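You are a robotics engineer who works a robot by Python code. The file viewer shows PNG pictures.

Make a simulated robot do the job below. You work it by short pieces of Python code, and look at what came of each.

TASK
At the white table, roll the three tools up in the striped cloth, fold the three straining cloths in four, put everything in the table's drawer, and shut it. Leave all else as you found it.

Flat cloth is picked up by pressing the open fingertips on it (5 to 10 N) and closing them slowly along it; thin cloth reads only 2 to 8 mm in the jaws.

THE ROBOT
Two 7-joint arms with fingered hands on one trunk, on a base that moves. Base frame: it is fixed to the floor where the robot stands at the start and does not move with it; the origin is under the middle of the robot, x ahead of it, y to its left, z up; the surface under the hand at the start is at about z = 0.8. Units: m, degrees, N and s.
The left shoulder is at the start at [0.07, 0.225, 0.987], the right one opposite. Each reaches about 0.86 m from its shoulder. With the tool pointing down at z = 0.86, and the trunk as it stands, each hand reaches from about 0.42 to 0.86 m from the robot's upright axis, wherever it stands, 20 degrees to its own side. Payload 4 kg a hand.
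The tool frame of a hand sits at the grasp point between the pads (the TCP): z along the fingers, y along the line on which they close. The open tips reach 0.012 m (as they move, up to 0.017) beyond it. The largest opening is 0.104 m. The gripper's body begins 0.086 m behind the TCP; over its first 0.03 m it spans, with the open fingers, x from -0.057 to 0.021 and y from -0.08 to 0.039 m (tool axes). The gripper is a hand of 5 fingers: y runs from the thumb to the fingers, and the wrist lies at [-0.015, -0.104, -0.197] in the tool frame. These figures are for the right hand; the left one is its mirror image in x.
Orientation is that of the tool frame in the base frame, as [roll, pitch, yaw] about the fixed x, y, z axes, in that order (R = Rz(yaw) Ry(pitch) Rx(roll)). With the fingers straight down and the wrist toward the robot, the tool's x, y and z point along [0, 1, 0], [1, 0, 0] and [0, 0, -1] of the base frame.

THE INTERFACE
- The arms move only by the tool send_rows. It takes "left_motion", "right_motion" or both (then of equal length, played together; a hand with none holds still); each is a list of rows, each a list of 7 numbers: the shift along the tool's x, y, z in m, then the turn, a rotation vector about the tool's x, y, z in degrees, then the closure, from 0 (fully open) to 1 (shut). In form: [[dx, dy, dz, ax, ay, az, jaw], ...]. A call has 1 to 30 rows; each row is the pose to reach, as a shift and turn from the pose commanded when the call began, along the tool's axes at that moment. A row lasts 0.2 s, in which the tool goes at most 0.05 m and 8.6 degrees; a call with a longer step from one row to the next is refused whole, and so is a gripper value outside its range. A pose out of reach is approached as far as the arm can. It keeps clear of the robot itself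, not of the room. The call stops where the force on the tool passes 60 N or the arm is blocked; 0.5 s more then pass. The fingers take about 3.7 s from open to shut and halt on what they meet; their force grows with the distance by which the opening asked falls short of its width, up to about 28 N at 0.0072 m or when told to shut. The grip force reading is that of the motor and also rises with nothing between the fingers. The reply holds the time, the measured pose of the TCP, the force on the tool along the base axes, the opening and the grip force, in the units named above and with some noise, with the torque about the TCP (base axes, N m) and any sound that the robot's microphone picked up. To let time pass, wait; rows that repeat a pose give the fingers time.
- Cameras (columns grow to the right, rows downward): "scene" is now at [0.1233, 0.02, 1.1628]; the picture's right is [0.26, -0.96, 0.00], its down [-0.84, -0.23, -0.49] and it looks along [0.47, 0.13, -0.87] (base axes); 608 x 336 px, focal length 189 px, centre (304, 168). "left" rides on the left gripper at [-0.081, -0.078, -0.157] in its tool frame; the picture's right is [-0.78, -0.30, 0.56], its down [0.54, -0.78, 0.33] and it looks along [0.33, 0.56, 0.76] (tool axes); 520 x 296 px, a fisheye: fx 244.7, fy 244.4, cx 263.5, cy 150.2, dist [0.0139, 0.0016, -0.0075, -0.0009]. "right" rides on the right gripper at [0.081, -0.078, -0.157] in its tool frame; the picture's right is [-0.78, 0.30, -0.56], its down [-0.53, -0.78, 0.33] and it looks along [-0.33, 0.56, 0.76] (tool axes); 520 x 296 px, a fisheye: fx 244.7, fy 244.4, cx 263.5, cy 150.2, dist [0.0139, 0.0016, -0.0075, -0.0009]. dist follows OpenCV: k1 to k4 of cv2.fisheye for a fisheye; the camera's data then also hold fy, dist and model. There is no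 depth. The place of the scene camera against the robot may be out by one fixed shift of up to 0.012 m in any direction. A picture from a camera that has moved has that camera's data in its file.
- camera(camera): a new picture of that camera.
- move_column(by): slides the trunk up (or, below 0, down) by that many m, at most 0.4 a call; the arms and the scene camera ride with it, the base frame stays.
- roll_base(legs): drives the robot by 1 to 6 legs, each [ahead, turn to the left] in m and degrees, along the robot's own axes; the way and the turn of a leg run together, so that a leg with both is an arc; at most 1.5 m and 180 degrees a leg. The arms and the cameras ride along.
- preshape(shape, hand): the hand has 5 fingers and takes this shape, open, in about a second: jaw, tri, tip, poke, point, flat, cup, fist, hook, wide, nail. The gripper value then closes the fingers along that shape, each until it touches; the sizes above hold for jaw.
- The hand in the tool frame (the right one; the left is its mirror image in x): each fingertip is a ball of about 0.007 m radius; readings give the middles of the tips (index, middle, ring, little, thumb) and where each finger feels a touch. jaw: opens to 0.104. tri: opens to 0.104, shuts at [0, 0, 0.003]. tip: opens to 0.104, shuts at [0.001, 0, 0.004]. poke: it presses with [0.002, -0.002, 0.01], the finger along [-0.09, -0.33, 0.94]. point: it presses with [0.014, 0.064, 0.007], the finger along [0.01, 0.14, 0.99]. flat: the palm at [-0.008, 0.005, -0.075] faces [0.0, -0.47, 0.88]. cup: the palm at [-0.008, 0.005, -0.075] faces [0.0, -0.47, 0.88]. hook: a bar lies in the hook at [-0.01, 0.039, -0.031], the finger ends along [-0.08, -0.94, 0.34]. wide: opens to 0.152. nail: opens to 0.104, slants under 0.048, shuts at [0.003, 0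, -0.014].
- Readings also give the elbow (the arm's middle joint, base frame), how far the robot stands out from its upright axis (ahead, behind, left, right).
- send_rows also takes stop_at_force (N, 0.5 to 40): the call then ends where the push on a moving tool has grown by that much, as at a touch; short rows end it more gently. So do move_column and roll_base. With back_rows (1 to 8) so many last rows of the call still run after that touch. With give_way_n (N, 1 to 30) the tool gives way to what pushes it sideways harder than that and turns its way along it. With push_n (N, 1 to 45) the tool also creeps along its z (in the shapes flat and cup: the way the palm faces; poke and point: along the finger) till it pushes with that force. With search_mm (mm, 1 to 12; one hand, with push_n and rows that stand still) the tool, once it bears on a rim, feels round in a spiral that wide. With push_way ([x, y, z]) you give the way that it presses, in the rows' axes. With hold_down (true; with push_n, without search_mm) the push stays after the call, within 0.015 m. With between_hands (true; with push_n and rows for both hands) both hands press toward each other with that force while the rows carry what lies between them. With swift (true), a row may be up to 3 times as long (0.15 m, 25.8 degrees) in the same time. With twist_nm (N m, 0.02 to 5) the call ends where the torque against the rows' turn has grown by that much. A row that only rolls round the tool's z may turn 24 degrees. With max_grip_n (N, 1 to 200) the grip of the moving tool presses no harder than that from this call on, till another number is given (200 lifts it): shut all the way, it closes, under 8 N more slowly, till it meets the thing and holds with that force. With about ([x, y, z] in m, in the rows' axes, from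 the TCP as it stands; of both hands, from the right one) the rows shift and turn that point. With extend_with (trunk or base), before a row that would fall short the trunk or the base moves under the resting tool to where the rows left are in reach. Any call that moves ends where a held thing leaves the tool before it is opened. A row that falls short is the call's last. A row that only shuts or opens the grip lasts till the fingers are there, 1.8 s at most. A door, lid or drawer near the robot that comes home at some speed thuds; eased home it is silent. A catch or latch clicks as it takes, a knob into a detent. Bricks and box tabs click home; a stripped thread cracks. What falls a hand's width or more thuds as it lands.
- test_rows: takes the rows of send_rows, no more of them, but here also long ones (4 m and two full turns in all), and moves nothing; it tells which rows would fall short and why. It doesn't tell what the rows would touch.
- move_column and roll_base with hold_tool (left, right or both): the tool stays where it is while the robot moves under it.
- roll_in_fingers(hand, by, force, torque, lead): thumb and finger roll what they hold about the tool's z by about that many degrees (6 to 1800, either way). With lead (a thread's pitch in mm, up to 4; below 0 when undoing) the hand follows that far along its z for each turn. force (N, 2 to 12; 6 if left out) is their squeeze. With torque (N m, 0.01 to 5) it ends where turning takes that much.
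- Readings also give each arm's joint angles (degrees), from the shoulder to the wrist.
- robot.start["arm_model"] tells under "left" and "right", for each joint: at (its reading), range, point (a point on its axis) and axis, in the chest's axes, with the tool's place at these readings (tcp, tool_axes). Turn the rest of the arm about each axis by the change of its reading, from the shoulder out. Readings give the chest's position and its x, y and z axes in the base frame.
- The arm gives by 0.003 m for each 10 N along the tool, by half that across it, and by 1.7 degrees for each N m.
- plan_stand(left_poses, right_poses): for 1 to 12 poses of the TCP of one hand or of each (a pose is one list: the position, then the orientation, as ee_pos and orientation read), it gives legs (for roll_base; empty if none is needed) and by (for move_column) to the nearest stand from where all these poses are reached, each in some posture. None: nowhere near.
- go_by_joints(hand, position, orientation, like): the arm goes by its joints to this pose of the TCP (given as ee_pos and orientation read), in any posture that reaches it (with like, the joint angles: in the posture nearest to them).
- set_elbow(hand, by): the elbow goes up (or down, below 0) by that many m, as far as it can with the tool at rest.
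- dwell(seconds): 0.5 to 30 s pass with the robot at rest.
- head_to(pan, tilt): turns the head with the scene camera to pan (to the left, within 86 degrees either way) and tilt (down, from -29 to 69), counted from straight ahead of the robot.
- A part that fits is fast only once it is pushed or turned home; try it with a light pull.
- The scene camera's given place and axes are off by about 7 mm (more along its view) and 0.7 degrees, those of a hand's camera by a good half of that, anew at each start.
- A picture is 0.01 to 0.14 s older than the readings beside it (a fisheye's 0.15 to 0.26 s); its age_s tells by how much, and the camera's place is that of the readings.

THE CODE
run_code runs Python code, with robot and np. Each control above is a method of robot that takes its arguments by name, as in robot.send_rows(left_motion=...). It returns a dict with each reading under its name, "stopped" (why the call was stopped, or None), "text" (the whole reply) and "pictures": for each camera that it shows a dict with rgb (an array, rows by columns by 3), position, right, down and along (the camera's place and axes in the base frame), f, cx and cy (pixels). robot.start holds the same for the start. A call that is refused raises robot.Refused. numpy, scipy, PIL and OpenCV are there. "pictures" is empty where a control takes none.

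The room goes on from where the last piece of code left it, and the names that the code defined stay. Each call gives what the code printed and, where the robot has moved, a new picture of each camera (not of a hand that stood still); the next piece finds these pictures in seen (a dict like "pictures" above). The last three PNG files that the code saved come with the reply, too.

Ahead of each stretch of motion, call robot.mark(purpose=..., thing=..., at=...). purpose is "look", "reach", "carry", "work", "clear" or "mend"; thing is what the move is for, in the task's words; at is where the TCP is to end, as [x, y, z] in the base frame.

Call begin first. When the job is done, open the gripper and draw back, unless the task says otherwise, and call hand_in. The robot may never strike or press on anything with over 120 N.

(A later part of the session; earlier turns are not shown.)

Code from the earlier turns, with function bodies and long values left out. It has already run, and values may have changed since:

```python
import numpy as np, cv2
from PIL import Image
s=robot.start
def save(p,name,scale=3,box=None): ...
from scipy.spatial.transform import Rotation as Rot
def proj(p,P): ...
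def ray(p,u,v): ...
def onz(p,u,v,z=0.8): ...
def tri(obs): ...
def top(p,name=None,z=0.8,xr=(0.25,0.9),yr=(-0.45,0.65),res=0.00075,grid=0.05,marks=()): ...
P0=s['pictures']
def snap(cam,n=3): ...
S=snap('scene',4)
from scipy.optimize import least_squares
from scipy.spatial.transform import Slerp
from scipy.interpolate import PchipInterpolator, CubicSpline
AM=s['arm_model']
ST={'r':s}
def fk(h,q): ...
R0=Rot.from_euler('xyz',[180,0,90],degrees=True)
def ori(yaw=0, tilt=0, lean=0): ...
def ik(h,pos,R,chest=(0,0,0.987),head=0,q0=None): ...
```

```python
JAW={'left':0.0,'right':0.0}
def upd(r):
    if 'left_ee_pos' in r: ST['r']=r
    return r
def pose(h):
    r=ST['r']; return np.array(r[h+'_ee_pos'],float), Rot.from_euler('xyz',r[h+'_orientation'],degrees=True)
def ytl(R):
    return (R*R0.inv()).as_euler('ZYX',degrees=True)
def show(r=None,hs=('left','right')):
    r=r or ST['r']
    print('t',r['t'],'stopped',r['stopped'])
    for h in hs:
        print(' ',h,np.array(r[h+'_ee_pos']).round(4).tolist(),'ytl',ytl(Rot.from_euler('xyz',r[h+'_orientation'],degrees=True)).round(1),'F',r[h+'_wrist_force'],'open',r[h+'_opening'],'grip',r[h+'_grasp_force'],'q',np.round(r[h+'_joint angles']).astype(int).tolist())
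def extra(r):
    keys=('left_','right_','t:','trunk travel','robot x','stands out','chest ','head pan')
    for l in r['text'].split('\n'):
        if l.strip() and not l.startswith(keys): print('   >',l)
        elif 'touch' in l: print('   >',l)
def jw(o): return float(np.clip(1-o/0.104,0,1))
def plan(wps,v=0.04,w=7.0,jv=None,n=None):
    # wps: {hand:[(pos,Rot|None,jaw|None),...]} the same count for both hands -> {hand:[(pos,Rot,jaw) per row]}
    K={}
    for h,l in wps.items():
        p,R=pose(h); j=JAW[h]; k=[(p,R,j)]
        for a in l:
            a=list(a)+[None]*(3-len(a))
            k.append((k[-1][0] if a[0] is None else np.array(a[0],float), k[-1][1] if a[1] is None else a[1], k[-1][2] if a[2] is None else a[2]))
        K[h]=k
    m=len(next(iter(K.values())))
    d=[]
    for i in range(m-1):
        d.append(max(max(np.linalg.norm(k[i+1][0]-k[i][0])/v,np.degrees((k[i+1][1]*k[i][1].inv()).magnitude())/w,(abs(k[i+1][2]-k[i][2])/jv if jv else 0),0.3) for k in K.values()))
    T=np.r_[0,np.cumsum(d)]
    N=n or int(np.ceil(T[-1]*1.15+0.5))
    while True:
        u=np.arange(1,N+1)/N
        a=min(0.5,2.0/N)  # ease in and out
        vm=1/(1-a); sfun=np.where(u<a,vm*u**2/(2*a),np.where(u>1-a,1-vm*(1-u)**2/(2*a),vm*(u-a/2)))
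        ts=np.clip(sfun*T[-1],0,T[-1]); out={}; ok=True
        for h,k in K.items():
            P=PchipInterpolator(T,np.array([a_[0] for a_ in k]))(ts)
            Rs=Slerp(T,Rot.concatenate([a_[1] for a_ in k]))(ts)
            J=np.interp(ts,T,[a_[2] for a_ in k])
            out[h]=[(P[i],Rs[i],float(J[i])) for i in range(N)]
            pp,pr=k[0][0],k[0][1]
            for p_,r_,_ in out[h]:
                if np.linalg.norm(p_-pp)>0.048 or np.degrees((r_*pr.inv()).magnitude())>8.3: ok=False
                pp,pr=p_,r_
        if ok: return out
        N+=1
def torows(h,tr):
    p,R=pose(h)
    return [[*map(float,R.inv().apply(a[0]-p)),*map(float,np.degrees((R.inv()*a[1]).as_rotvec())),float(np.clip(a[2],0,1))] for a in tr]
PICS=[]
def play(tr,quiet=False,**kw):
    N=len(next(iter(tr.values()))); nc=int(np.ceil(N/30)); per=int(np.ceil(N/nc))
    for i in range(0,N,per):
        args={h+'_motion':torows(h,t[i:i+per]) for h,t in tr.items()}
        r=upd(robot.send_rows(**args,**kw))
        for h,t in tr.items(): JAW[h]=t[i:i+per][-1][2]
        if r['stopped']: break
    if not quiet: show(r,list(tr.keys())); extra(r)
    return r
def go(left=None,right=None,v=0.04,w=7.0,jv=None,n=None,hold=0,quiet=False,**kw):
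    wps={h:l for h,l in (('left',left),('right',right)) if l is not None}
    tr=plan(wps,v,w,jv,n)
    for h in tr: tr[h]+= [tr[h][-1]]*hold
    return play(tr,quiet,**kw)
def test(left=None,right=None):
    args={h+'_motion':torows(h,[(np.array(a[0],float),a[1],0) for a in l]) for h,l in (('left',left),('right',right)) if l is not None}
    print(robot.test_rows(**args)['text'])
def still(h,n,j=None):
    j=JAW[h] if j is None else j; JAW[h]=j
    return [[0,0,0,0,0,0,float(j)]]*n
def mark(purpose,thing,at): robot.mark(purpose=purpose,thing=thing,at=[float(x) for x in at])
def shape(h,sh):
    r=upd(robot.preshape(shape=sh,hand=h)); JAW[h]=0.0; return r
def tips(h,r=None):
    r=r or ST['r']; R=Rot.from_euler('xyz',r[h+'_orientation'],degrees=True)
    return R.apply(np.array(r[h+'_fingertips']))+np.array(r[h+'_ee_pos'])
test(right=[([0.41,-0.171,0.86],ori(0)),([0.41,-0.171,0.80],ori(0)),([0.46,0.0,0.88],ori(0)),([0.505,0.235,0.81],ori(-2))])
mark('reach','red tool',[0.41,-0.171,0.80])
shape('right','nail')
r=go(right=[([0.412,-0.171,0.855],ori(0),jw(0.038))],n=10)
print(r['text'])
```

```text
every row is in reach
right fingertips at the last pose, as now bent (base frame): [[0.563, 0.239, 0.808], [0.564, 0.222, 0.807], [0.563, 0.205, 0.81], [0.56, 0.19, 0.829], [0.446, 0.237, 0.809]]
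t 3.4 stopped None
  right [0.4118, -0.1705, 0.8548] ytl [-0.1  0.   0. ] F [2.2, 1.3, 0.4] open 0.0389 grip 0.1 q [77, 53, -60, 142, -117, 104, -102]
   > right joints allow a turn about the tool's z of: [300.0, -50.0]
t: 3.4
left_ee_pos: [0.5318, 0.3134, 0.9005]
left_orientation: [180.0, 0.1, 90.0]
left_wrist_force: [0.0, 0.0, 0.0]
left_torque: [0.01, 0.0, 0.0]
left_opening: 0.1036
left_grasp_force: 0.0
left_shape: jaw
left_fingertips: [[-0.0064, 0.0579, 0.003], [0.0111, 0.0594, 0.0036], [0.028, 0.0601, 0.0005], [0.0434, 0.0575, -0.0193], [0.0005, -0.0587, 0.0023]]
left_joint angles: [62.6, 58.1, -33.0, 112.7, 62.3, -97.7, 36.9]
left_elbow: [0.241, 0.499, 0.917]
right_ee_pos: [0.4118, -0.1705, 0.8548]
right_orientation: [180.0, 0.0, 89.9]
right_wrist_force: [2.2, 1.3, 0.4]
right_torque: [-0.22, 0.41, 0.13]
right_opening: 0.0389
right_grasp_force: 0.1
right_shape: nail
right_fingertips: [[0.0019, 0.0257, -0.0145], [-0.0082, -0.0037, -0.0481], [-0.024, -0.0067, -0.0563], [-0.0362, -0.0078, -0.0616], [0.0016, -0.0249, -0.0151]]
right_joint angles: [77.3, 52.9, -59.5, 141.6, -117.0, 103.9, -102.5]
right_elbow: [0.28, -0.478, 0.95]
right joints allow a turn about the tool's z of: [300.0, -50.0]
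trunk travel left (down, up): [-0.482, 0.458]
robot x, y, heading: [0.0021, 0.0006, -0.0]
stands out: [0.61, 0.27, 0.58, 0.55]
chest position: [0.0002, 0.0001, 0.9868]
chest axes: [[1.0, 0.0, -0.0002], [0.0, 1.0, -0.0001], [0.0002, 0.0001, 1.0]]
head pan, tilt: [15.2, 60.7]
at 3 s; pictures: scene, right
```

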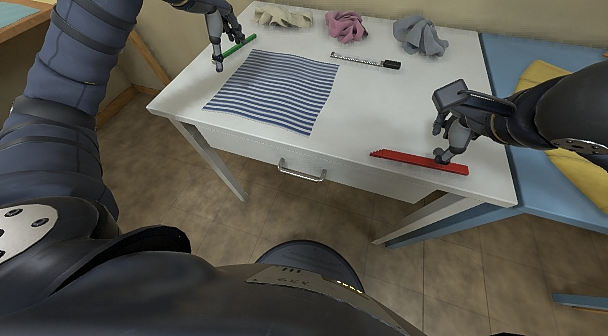

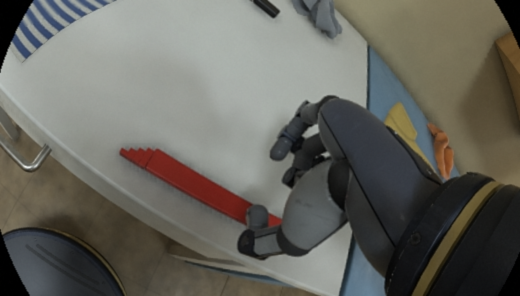

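```python
R1=snap('right'); S1=snap('scene')
def draw(p,name,scale=3,box=None,pts=()):
    im=p['rgb']; box=box or (0,0,im.shape[1],im.shape[0])
    im=cv2.resize(np.ascontiguousarray(im[box[1]:box[3],box[0]:box[2]]),None,fx=scale,fy=scale,interpolation=cv2.INTER_CUBIC)
    for P in pts:
        u,v=proj(p,P); cv2.circle(im,(int((u-box[0]+.5)*scale),int((v-box[1]+.5)*scale)),4,(255,0,255),1)
    Image.fromarray(im).save(name)
draw(R1,'a.png',3,pts=tips('right'))
top(R1,'b.png',z=0.807,xr=(0.3,0.6),yr=(-0.4,0.2),res=0.0004,grid=0.025,marks=tips('right'))
draw(S1,'c.png',5,(260,50,560,230),pts=tips('right'))
print(tips('right'))
```

```text
[[ 0.438 -0.169  0.869]
 [ 0.408 -0.179  0.903]
 [ 0.405 -0.194  0.911]
 [ 0.404 -0.207  0.916]
 [ 0.387 -0.169  0.87 ]]
at 3 s; pictures: a.png, b.png, c.png
```

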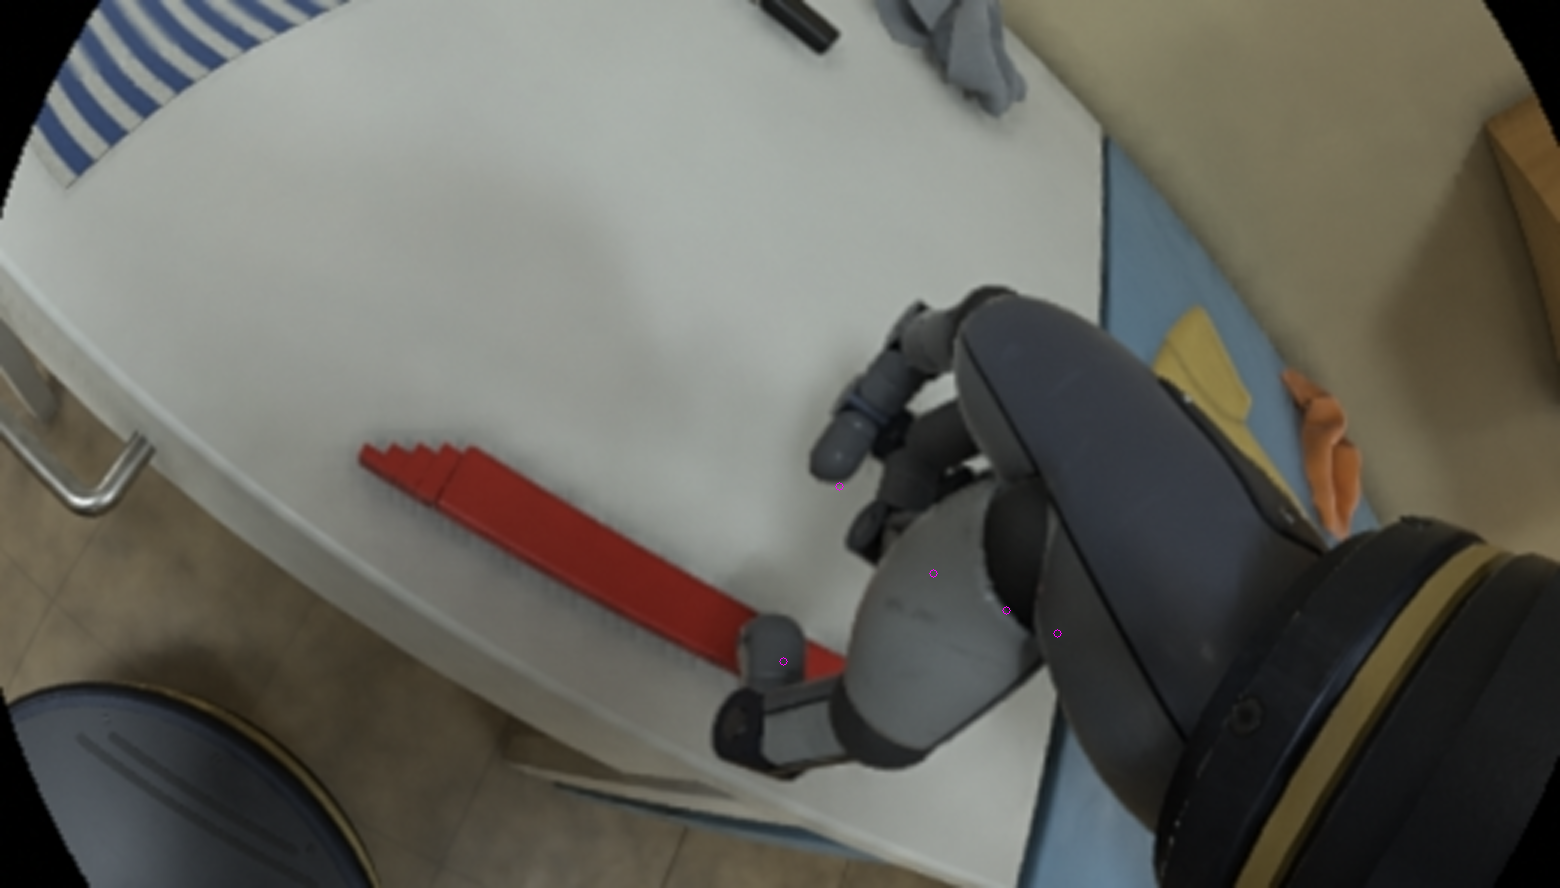

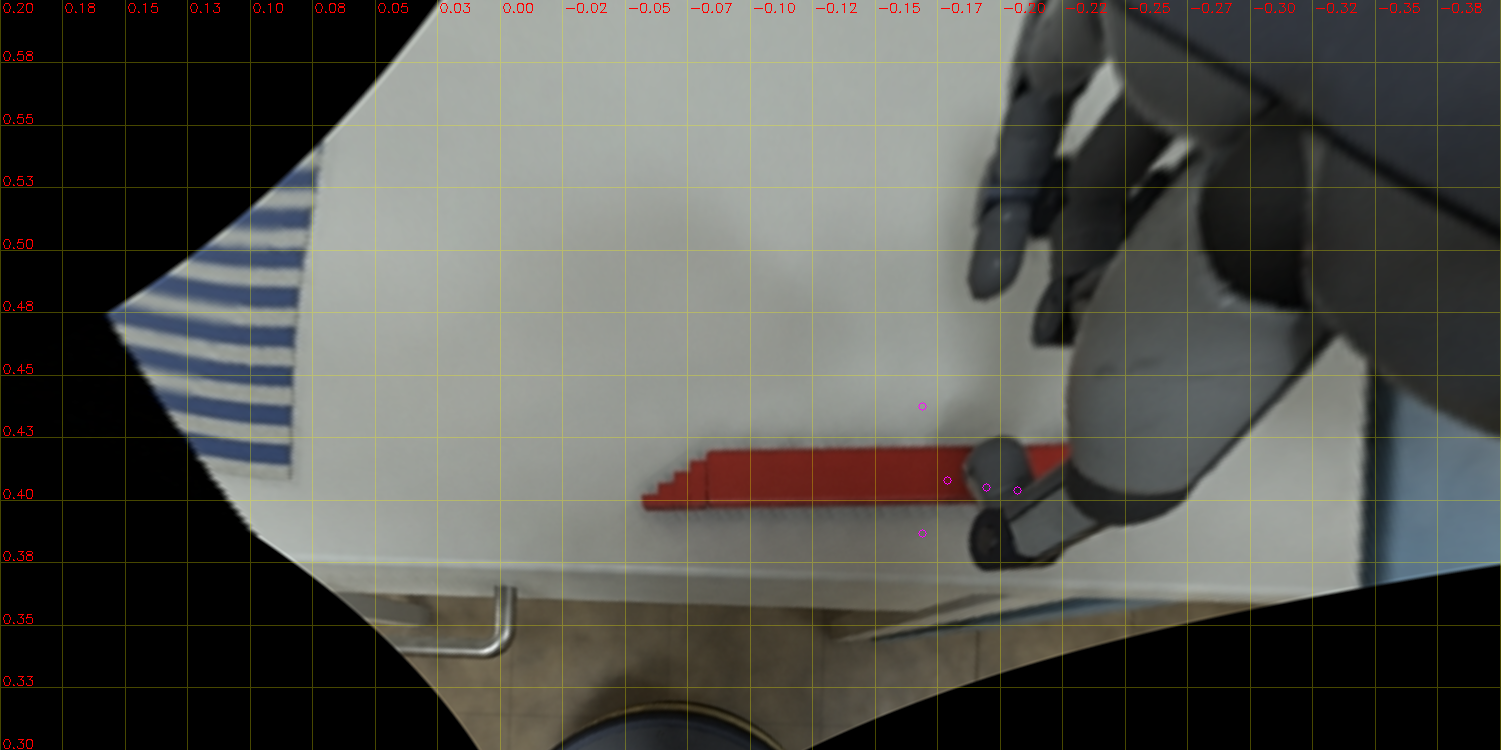

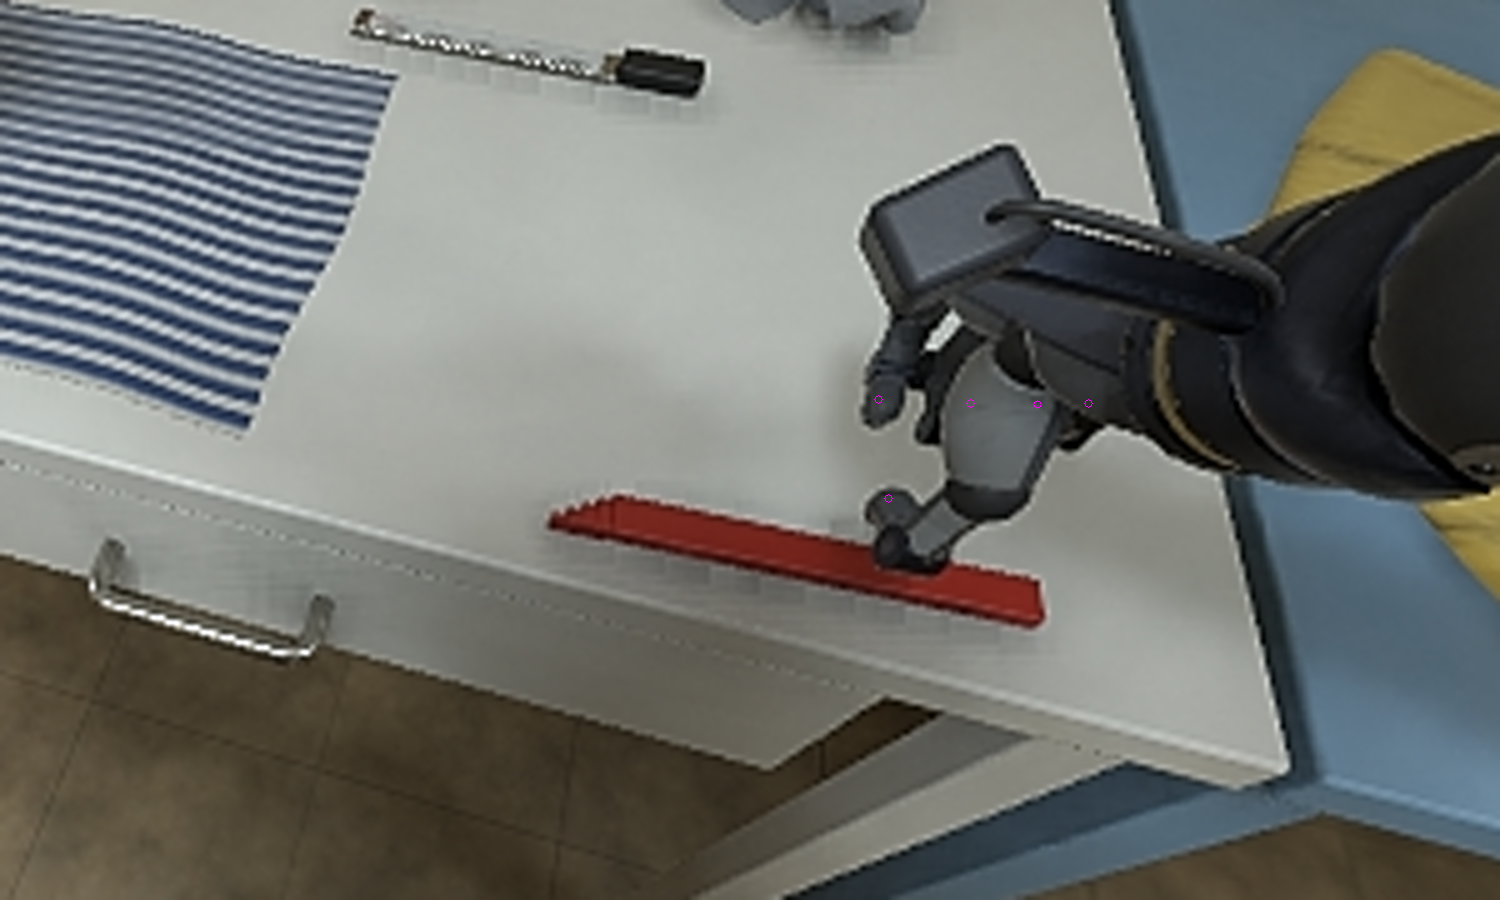

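```python
mark('reach','red tool',[0.4075,-0.173,0.793])
r=go(right=[([0.4075,-0.173,0.803],ori(1))],v=0.02)
r=go(right=[([0.4075,-0.173,0.780],ori(1))],v=0.003,stop_at_force=5)
print(tips('right'))
```

```text
t 5.2 stopped None
  right [0.4083, -0.1735, 0.8035] ytl [ 0.8  0.2 -0.1] F [-0.2, 0.5, 0.8] open 0.038 grip 0.1 q [70, 56, -65, 144, -127, 98, -103]
   > right joints allow a turn about the tool's z of: [290.0, -50.0]
t 7.1 stopped stopped in row 7 (right hand): the force on the tool changed by as much as was asked; the commanded pose now lies on the row's line, as far along as the tool got
  right [0.4093, -0.1727, 0.7933] ytl [ 1.3  0.1 -0.1] F [0.0, 0.5, 2.2] open 0.038 grip 0.1 q [68, 56, -66, 144, -129, 97, -103]
   > right_touch: [[0.0056, 0.0222, -0.0074], -, -, -, -]
   > right joints allow a turn about the tool's z of: [290.0, -50.0]
   > stopped in row 7 (right hand): the force on the tool changed by as much as was asked; the commanded pose now lies on the row's line, as far along as the tool got
[[ 0.435 -0.17   0.807]
 [ 0.406 -0.181  0.84 ]
 [ 0.403 -0.198  0.848]
 [ 0.402 -0.21   0.856]
 [ 0.382 -0.171  0.808]]
at 7 s; pictures: scene, right
```

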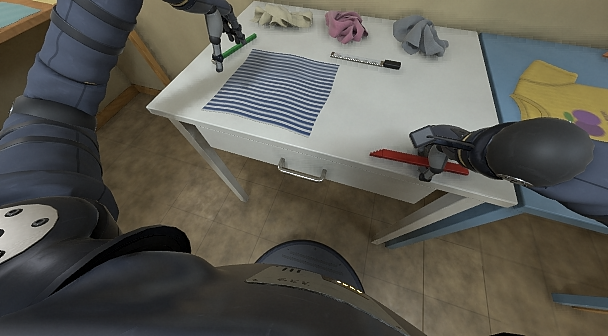

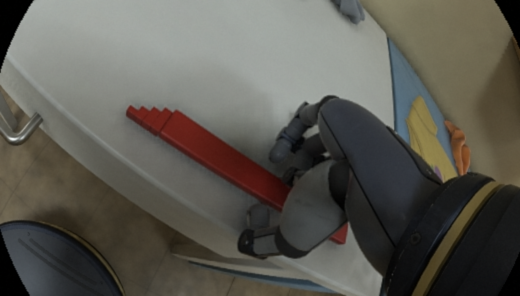

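```python
ZT=0.8005
r=upd(robot.send_rows(right_motion=still('right',2,1.0),max_grip_n=8,push_n=3)); show(r,['right']); extra(r)
mark('carry','red tool',[0.505,0.235,0.80])
p,R=pose('right')
r=go(right=[(p+[0,0,0.04],None)],v=0.009)
```

```text
t 9.0 stopped None
  right [0.4093, -0.1728, 0.7932] ytl [ 1.3  0.  -0.1] F [-0.7, 1.0, 4.7] open 0.0175 grip 7.8 q [68, 56, -66, 144, -129, 97, -103]
   > right_touch: [[0.0009, 0.0117, -0.0102], -, -, -, [0.0006, -0.0119, -0.0121]]
   > right joints allow a turn about the tool's z of: [290.0, -50.0]
t 11.3 stopped None
  right [0.4103, -0.1731, 0.8314] ytl [ 1.2  0.2 -0.1] F [0.3, 0.0, -1.4] open 0.0165 grip 8.1 q [74, 55, -62, 143, -121, 100, -104]
   > right_touch: [[0.0003, 0.0102, -0.0113], -, -, -, [0.0006, -0.0117, -0.0119]]
   > right joints allow a turn about the tool's z of: [300.0, -50.0]
at 11 s; pictures: scene, right
```

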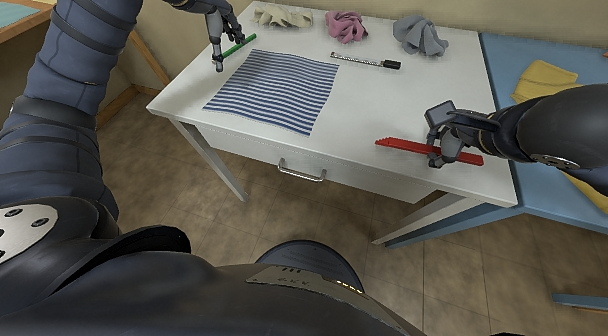

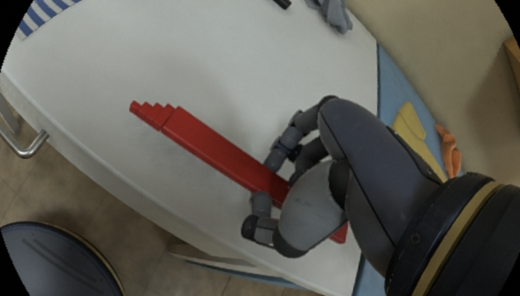

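```python
for yaw in (70,-110):
    q=None
    for f in np.linspace(0.1,1,10):
        q,e,a,pts=ik('left',np.array([0.53,0.313,0.9])*(1-f)+f*np.array([0.70,0.417,0.80]),ori(yaw*f),q0=q)
    print(yaw,q.round(0),round(e,1),round(a,1),pts[3],pts[5])
    test(left=[([0.70,0.417,0.87],ori(yaw)),([0.70,0.417,0.80],ori(yaw))])
Sx=snap('scene')
top(Sx,'a.png',z=0.808,xr=(0.55,0.9),yr=(0.3,0.6),res=0.0004,grid=0.025)
```

```text
70 [ 74.  30. -49.  54.  21. -99.  75.] 0.0 0.0 [0.354 0.379 0.919] [0.65  0.324 0.997]
every row is in reach
left fingertips at the last pose, as now bent (base frame): [[0.725, 0.469, 0.797], [0.71, 0.476, 0.796], [0.694, 0.483, 0.8], [0.679, 0.485, 0.819], [0.68, 0.362, 0.798]]
-110 [  90.   26.  -46.    7.   76. -101. -125.] 36.8 15.8 [0.374 0.355 0.999] [0.659 0.477 1.01 ]
left hand would fall short: row 1, 2 (row 1: the arm is stretched; short by 0.058 m and 31.0 degrees; no clear posture reaches the last pose from here; it does with the base 0.2 m ahead and 0.0 to the left; with extend_with the robot looks for a place from which the rows are in reach)
left fingertips at the last pose, as now bent (base frame): [[0.674, 0.365, 0.797], [0.69, 0.358, 0.796], [0.706, 0.351, 0.8], [0.721, 0.349, 0.819], [0.72, 0.472, 0.798]]
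at 11 s; pictures: scene, a.png
```

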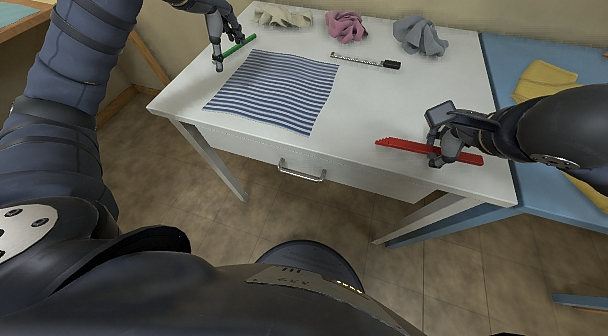

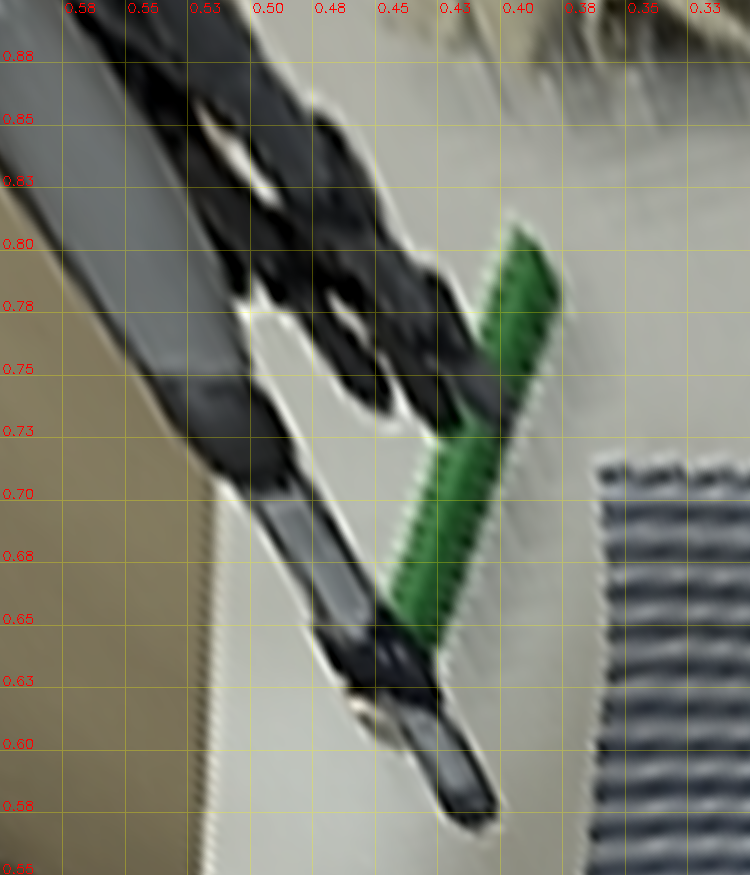

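```python
mark('reach','green tool',[0.70,0.42,0.81])
r=go(left=[([0.70,0.419,0.862],ori(70),jw(0.05))])
L1=snap('left'); S2=snap('scene')
draw(L1,'a.png',3,pts=tips('left'))
top(L1,'b.png',z=0.808,xr=(0.55,0.9),yr=(0.25,0.6),res=0.0004,grid=0.025,marks=tips('left'))
top(S2,'c.png',z=0.808,xr=(0.55,0.9),yr=(0.25,0.6),res=0.0004,grid=0.025,marks=tips('left'))
```

```text
t 14.3 stopped None
  left [0.6999, 0.4192, 0.8621] ytl [69.7 -0.2  0.1] F [-0.2, 0.9, 2.6] open 0.0475 grip 0.0 q [80, 30, -48, 52, 20, -104, 70]
   > right_touch: [[0.0008, 0.0103, -0.0099], -, -, -, [0.0009, -0.012, -0.012]]
   > left joints allow a turn about the tool's z of: [110.0, -20.0]
at 14 s; pictures: scene, left, a.png, b.png, c.png
```

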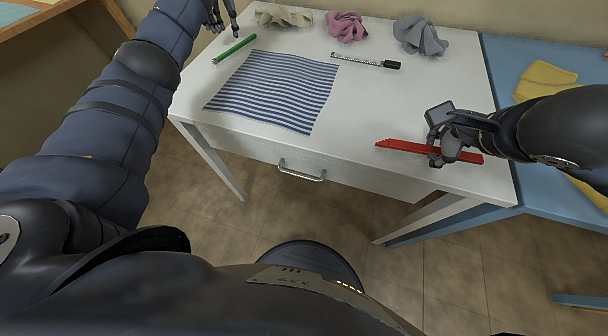

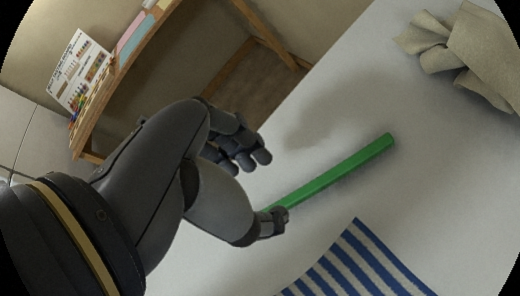

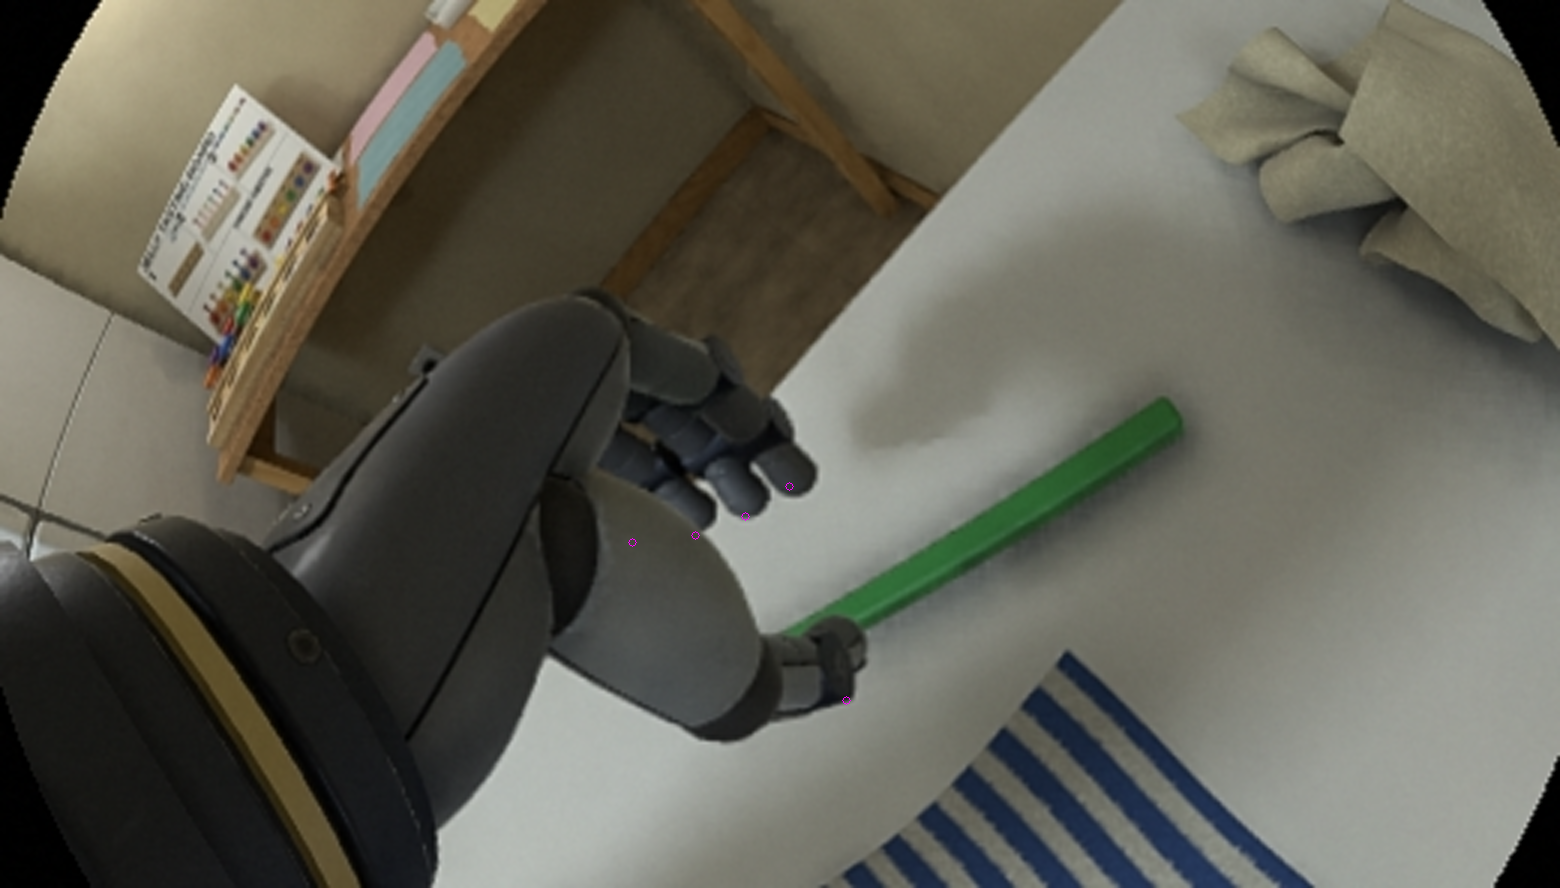

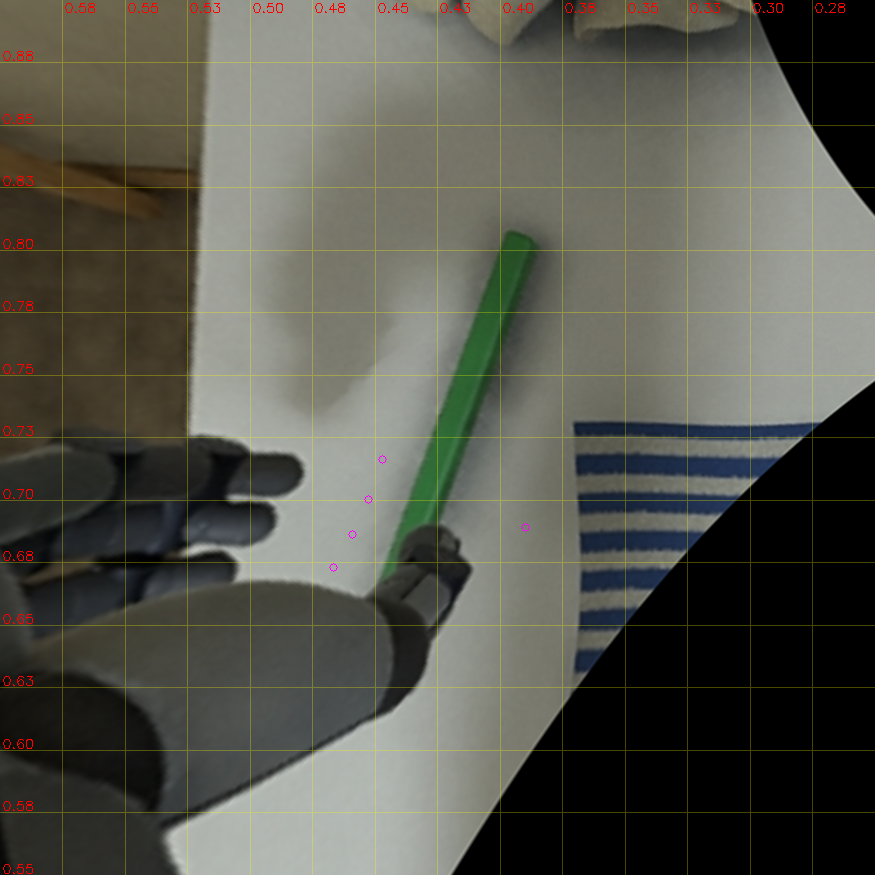

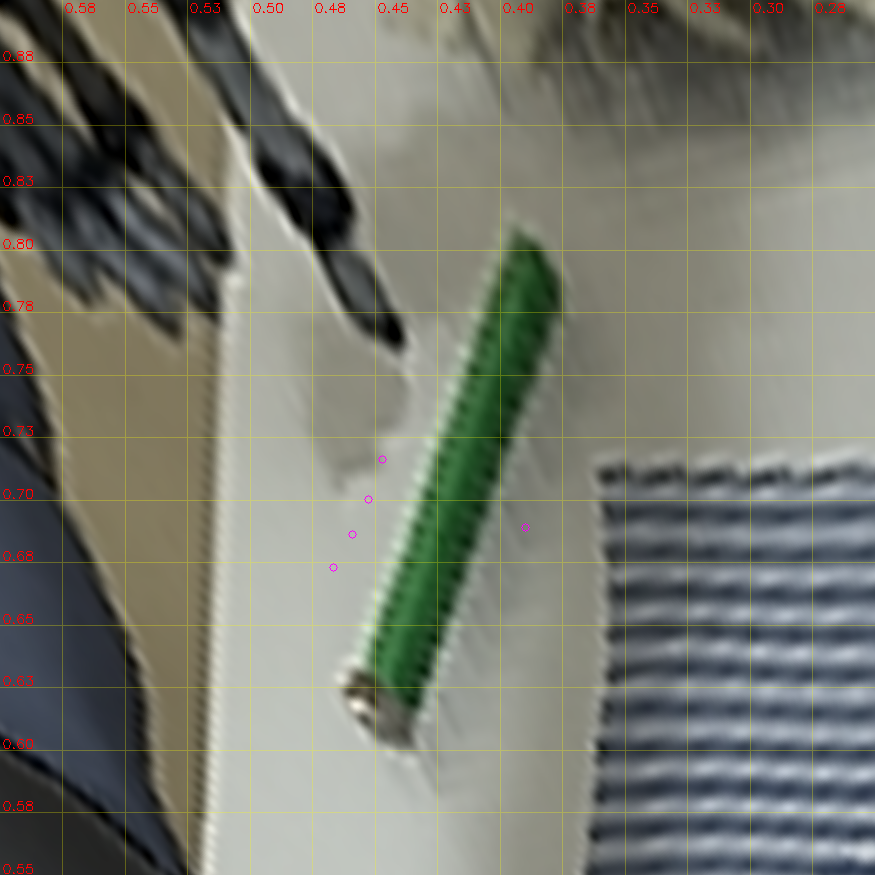

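```python
print(ST['r']['left_fingertips'])
mark('reach','green tool',[0.695,0.426,0.812])
r=go(left=[([0.695,0.426,0.822],ori(71),jw(0.04))],v=0.02)
r=go(left=[([0.695,0.426,0.800],ori(71))],v=0.003,stop_at_force=5)
print(r['left_fingertips'])
r=upd(robot.send_rows(left_motion=still('left',2,1.0),max_grip_n=10,push_n=3)); show(r,['left']); extra(r)
print(r['left_fingertips'])
```

```text
[[-0.0057, 0.0318, 0.0036], [0.011, 0.0317, 0.0038], [0.0267, 0.0327, -0.0005], [0.0416, 0.0354, -0.012], [-0.0002, -0.0309, 0.0036]]
t 15.4 stopped None
  left [0.6947, 0.426, 0.8224] ytl [71.2  0.1 -0.2] F [1.3, 1.1, 3.1] open 0.0403 grip 0.0 q [75, 31, -47, 55, 20, -102, 74]
   > right_touch: [[0.0, 0.01, -0.0099], -, -, -, [0.0016, -0.0118, -0.0118]]
   > left joints allow a turn about the tool's z of: [120.0, -30.0]
t 17.5 stopped stopped in row 8 (left hand): the force on the tool changed by as much as was asked; the commanded pose now lies on the row's line, as far along as the tool got
  left [0.6954, 0.4257, 0.8115] ytl [71.2  0.  -0.2] F [1.0, 1.4, 3.5] open 0.0406 grip 0.0 q [75, 32, -49, 54, 22, -101, 75]
   > left_touch: [[-0.0101, 0.0281, 0.012], [0.008, 0.0255, 0.0117], -, -, -]
   > right_touch: [[0.0001, 0.0102, -0.0098], -, -, -, [0.0016, -0.0118, -0.0116]]
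   > left joints allow a turn about the tool's z of: [120.0, -30.0]
   > stopped in row 8 (left hand): the force on the tool changed by as much as was asked; the commanded pose now lies on the row's line, as far along as the tool got
[[-0.0057, 0.0276, 0.0041], [0.0105, 0.0269, 0.004], [0.0273, 0.028, 0.0005], [0.043, 0.0299, -0.0131], [-0.0002, -0.0279, 0.0031]]
t 19.6 stopped None
  left [0.6955, 0.4256, 0.812] ytl [71.2  0.1 -0.1] F [1.3, 0.8, 3.2] open 0.0059 grip 10.0 q [75, 32, -49, 54, 22, -101, 75]
   > left_touch: [[-0.0072, 0.0052, 0.0053], [0.011, 0.0022, 0.0034], [0.0273, -0.0003, 0.0002], -, [0.0, -0.0083, 0.003]]
   > right_touch: [[-0.0005, 0.0099, -0.01], -, -, -, [0.0005, -0.0121, -0.0126]]
   > left joints allow a turn about the tool's z of: [120.0, -30.0]
[[-0.0055, 0.0086, 0.0032], [0.0104, 0.0073, 0.0035], [0.0266, 0.0064, 0.0007], [0.0428, 0.0045, -0.012], [0.0004, -0.0139, 0.0029]]
at 20 s; pictures: scene, left
```

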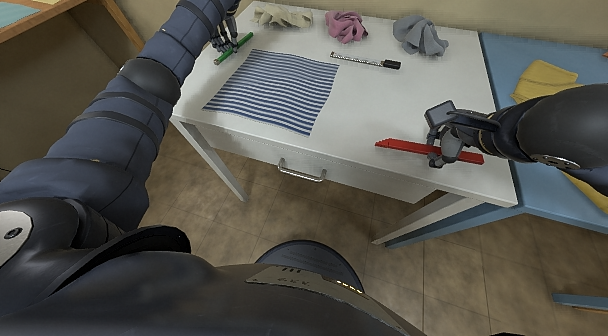

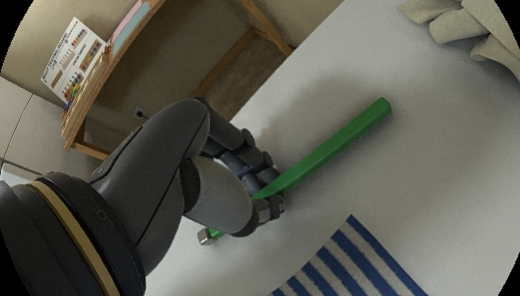

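```python
mark('carry','green tool',[0.498,0.237,0.814])
p,R=pose('left')
r=go(left=[(p+[0,0,0.025],None),([0.64,0.38,0.862],ori(52)),([0.52,0.255,0.855],ori(2)),([0.498,0.237,0.826],ori(-5))],v=0.03)
L2=snap('left',2)
top(L2,'b.png',z=0.822,xr=(0.38,0.75),yr=(0.0,0.45),res=0.0004,grid=0.025,marks=tips('left'))
```

```text
t 23.0 stopped None
  left [0.4976, 0.2368, 0.8263] ytl [-5.2 -0.1  0.1] F [1.7, 2.4, 2.3] open 0.005 grip 9.7 q [53, 55, -37, 126, 55, -94, 46]
   > left_touch: [[-0.0061, 0.004, 0.004], [0.0102, 0.0022, 0.004], [0.0272, -0.0007, 0.0006], -, [0.0015, -0.0089, 0.0027]]
   > right_touch: [[0.0003, 0.0099, -0.0095], -, -, -, [0.0013, -0.0118, -0.0117]]
   > left joints allow a turn about the tool's z of: [210.0, -120.0]
at 23 s; pictures: scene, left, b.png
```

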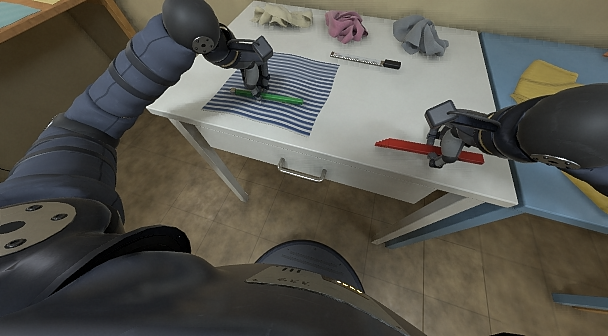

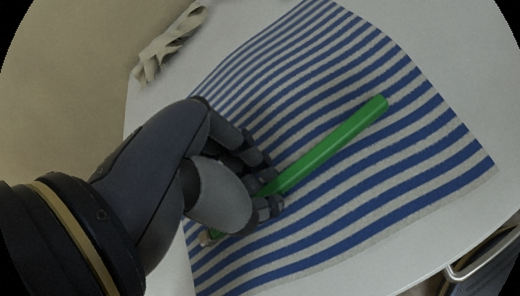

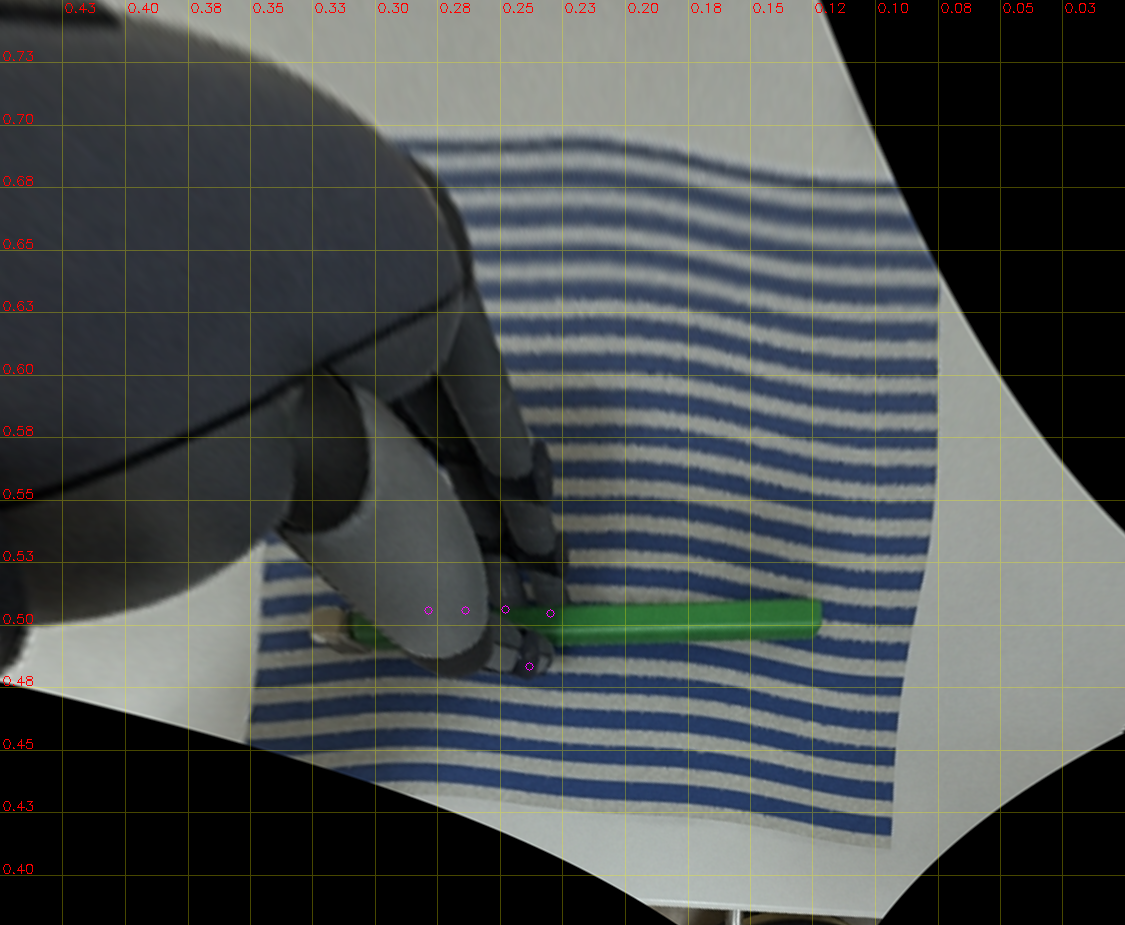

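```python
r=go(left=[([0.498,0.240,0.8155],ori(-9))],v=0.008)
mark('clear','green tool',[0.49,0.47,0.89])
r=upd(robot.send_rows(left_motion=still('left',1,jw(0.03)))); show(r,['left'])
mark('carry','red tool',[0.534,0.22,0.797])
r=go(left=[([0.498,0.243,0.845],ori(-8)),([0.495,0.36,0.88],ori(-4)),([0.49,0.47,0.89],ori(-3),jw(0.05))],
     right=[([0.42,-0.14,0.845],ori(1)),([0.49,0.06,0.855],ori(-1)),([0.534,0.22,0.83],ori(-3))],v=0.035)
R2=snap('right',2)
top(R2,'b.png',z=0.803,xr=(0.38,0.75),yr=(0.0,0.45),res=0.0004,grid=0.025,marks=tips('right'))
top(R2,'c.png',z=0.842,xr=(0.38,0.75),yr=(0.0,0.45),res=0.0004,grid=0.025,marks=tips('right'))
```

```text
t 23.9 stopped None
  left [0.4983, 0.2407, 0.8149] ytl [-9.   0.4  0. ] F [0.3, 0.4, 0.8] open 0.004 grip 9.8 q [50, 56, -36, 125, 56, -90, 41]
   > left_touch: [[-0.0069, 0.0021, 0.0049], [0.0092, 0.0023, 0.0038], [0.0273, -0.0006, 0.0], -, [0.0006, -0.0097, 0.0028]]
   > right_touch: [[0.0, 0.0096, -0.0099], -, -, -, [0.0009, -0.0116, -0.0127]]
   > left joints allow a turn about the tool's z of: [210.0, -140.0]
t 25.3 stopped None
  left [0.4983, 0.2406, 0.8152] ytl [-9.   0.4  0. ] F [0.3, 0.4, 0.9] open 0.029 grip 0.0 q [50, 56, -36, 125, 56, -90, 41]
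t 28.8 stopped None
  left [0.4887, 0.4701, 0.8895] ytl [-3.  -0.1 -0. ] F [2.0, -0.5, 0.6] open 0.0485 grip 0.0 q [41, 87, -21, 105, 85, -73, 13]
  right [0.5341, 0.2194, 0.8298] ytl [-3.2  0.2 -0.1] F [0.2, -0.3, -0.9] open 0.0168 grip 7.6 q [96, -20, -90, 63, -120, 88, -94]
   > right_touch: [[-0.0001, 0.0107, -0.0102], -, -, -, [0.0017, -0.0116, -0.013]]
   > left joints allow a turn about the tool's z of: [90.0, -60.0]
   > right joints allow a turn about the tool's z of: [0.0, -60.0]
at 29 s; pictures: scene, right, left, b.png, c.png
```

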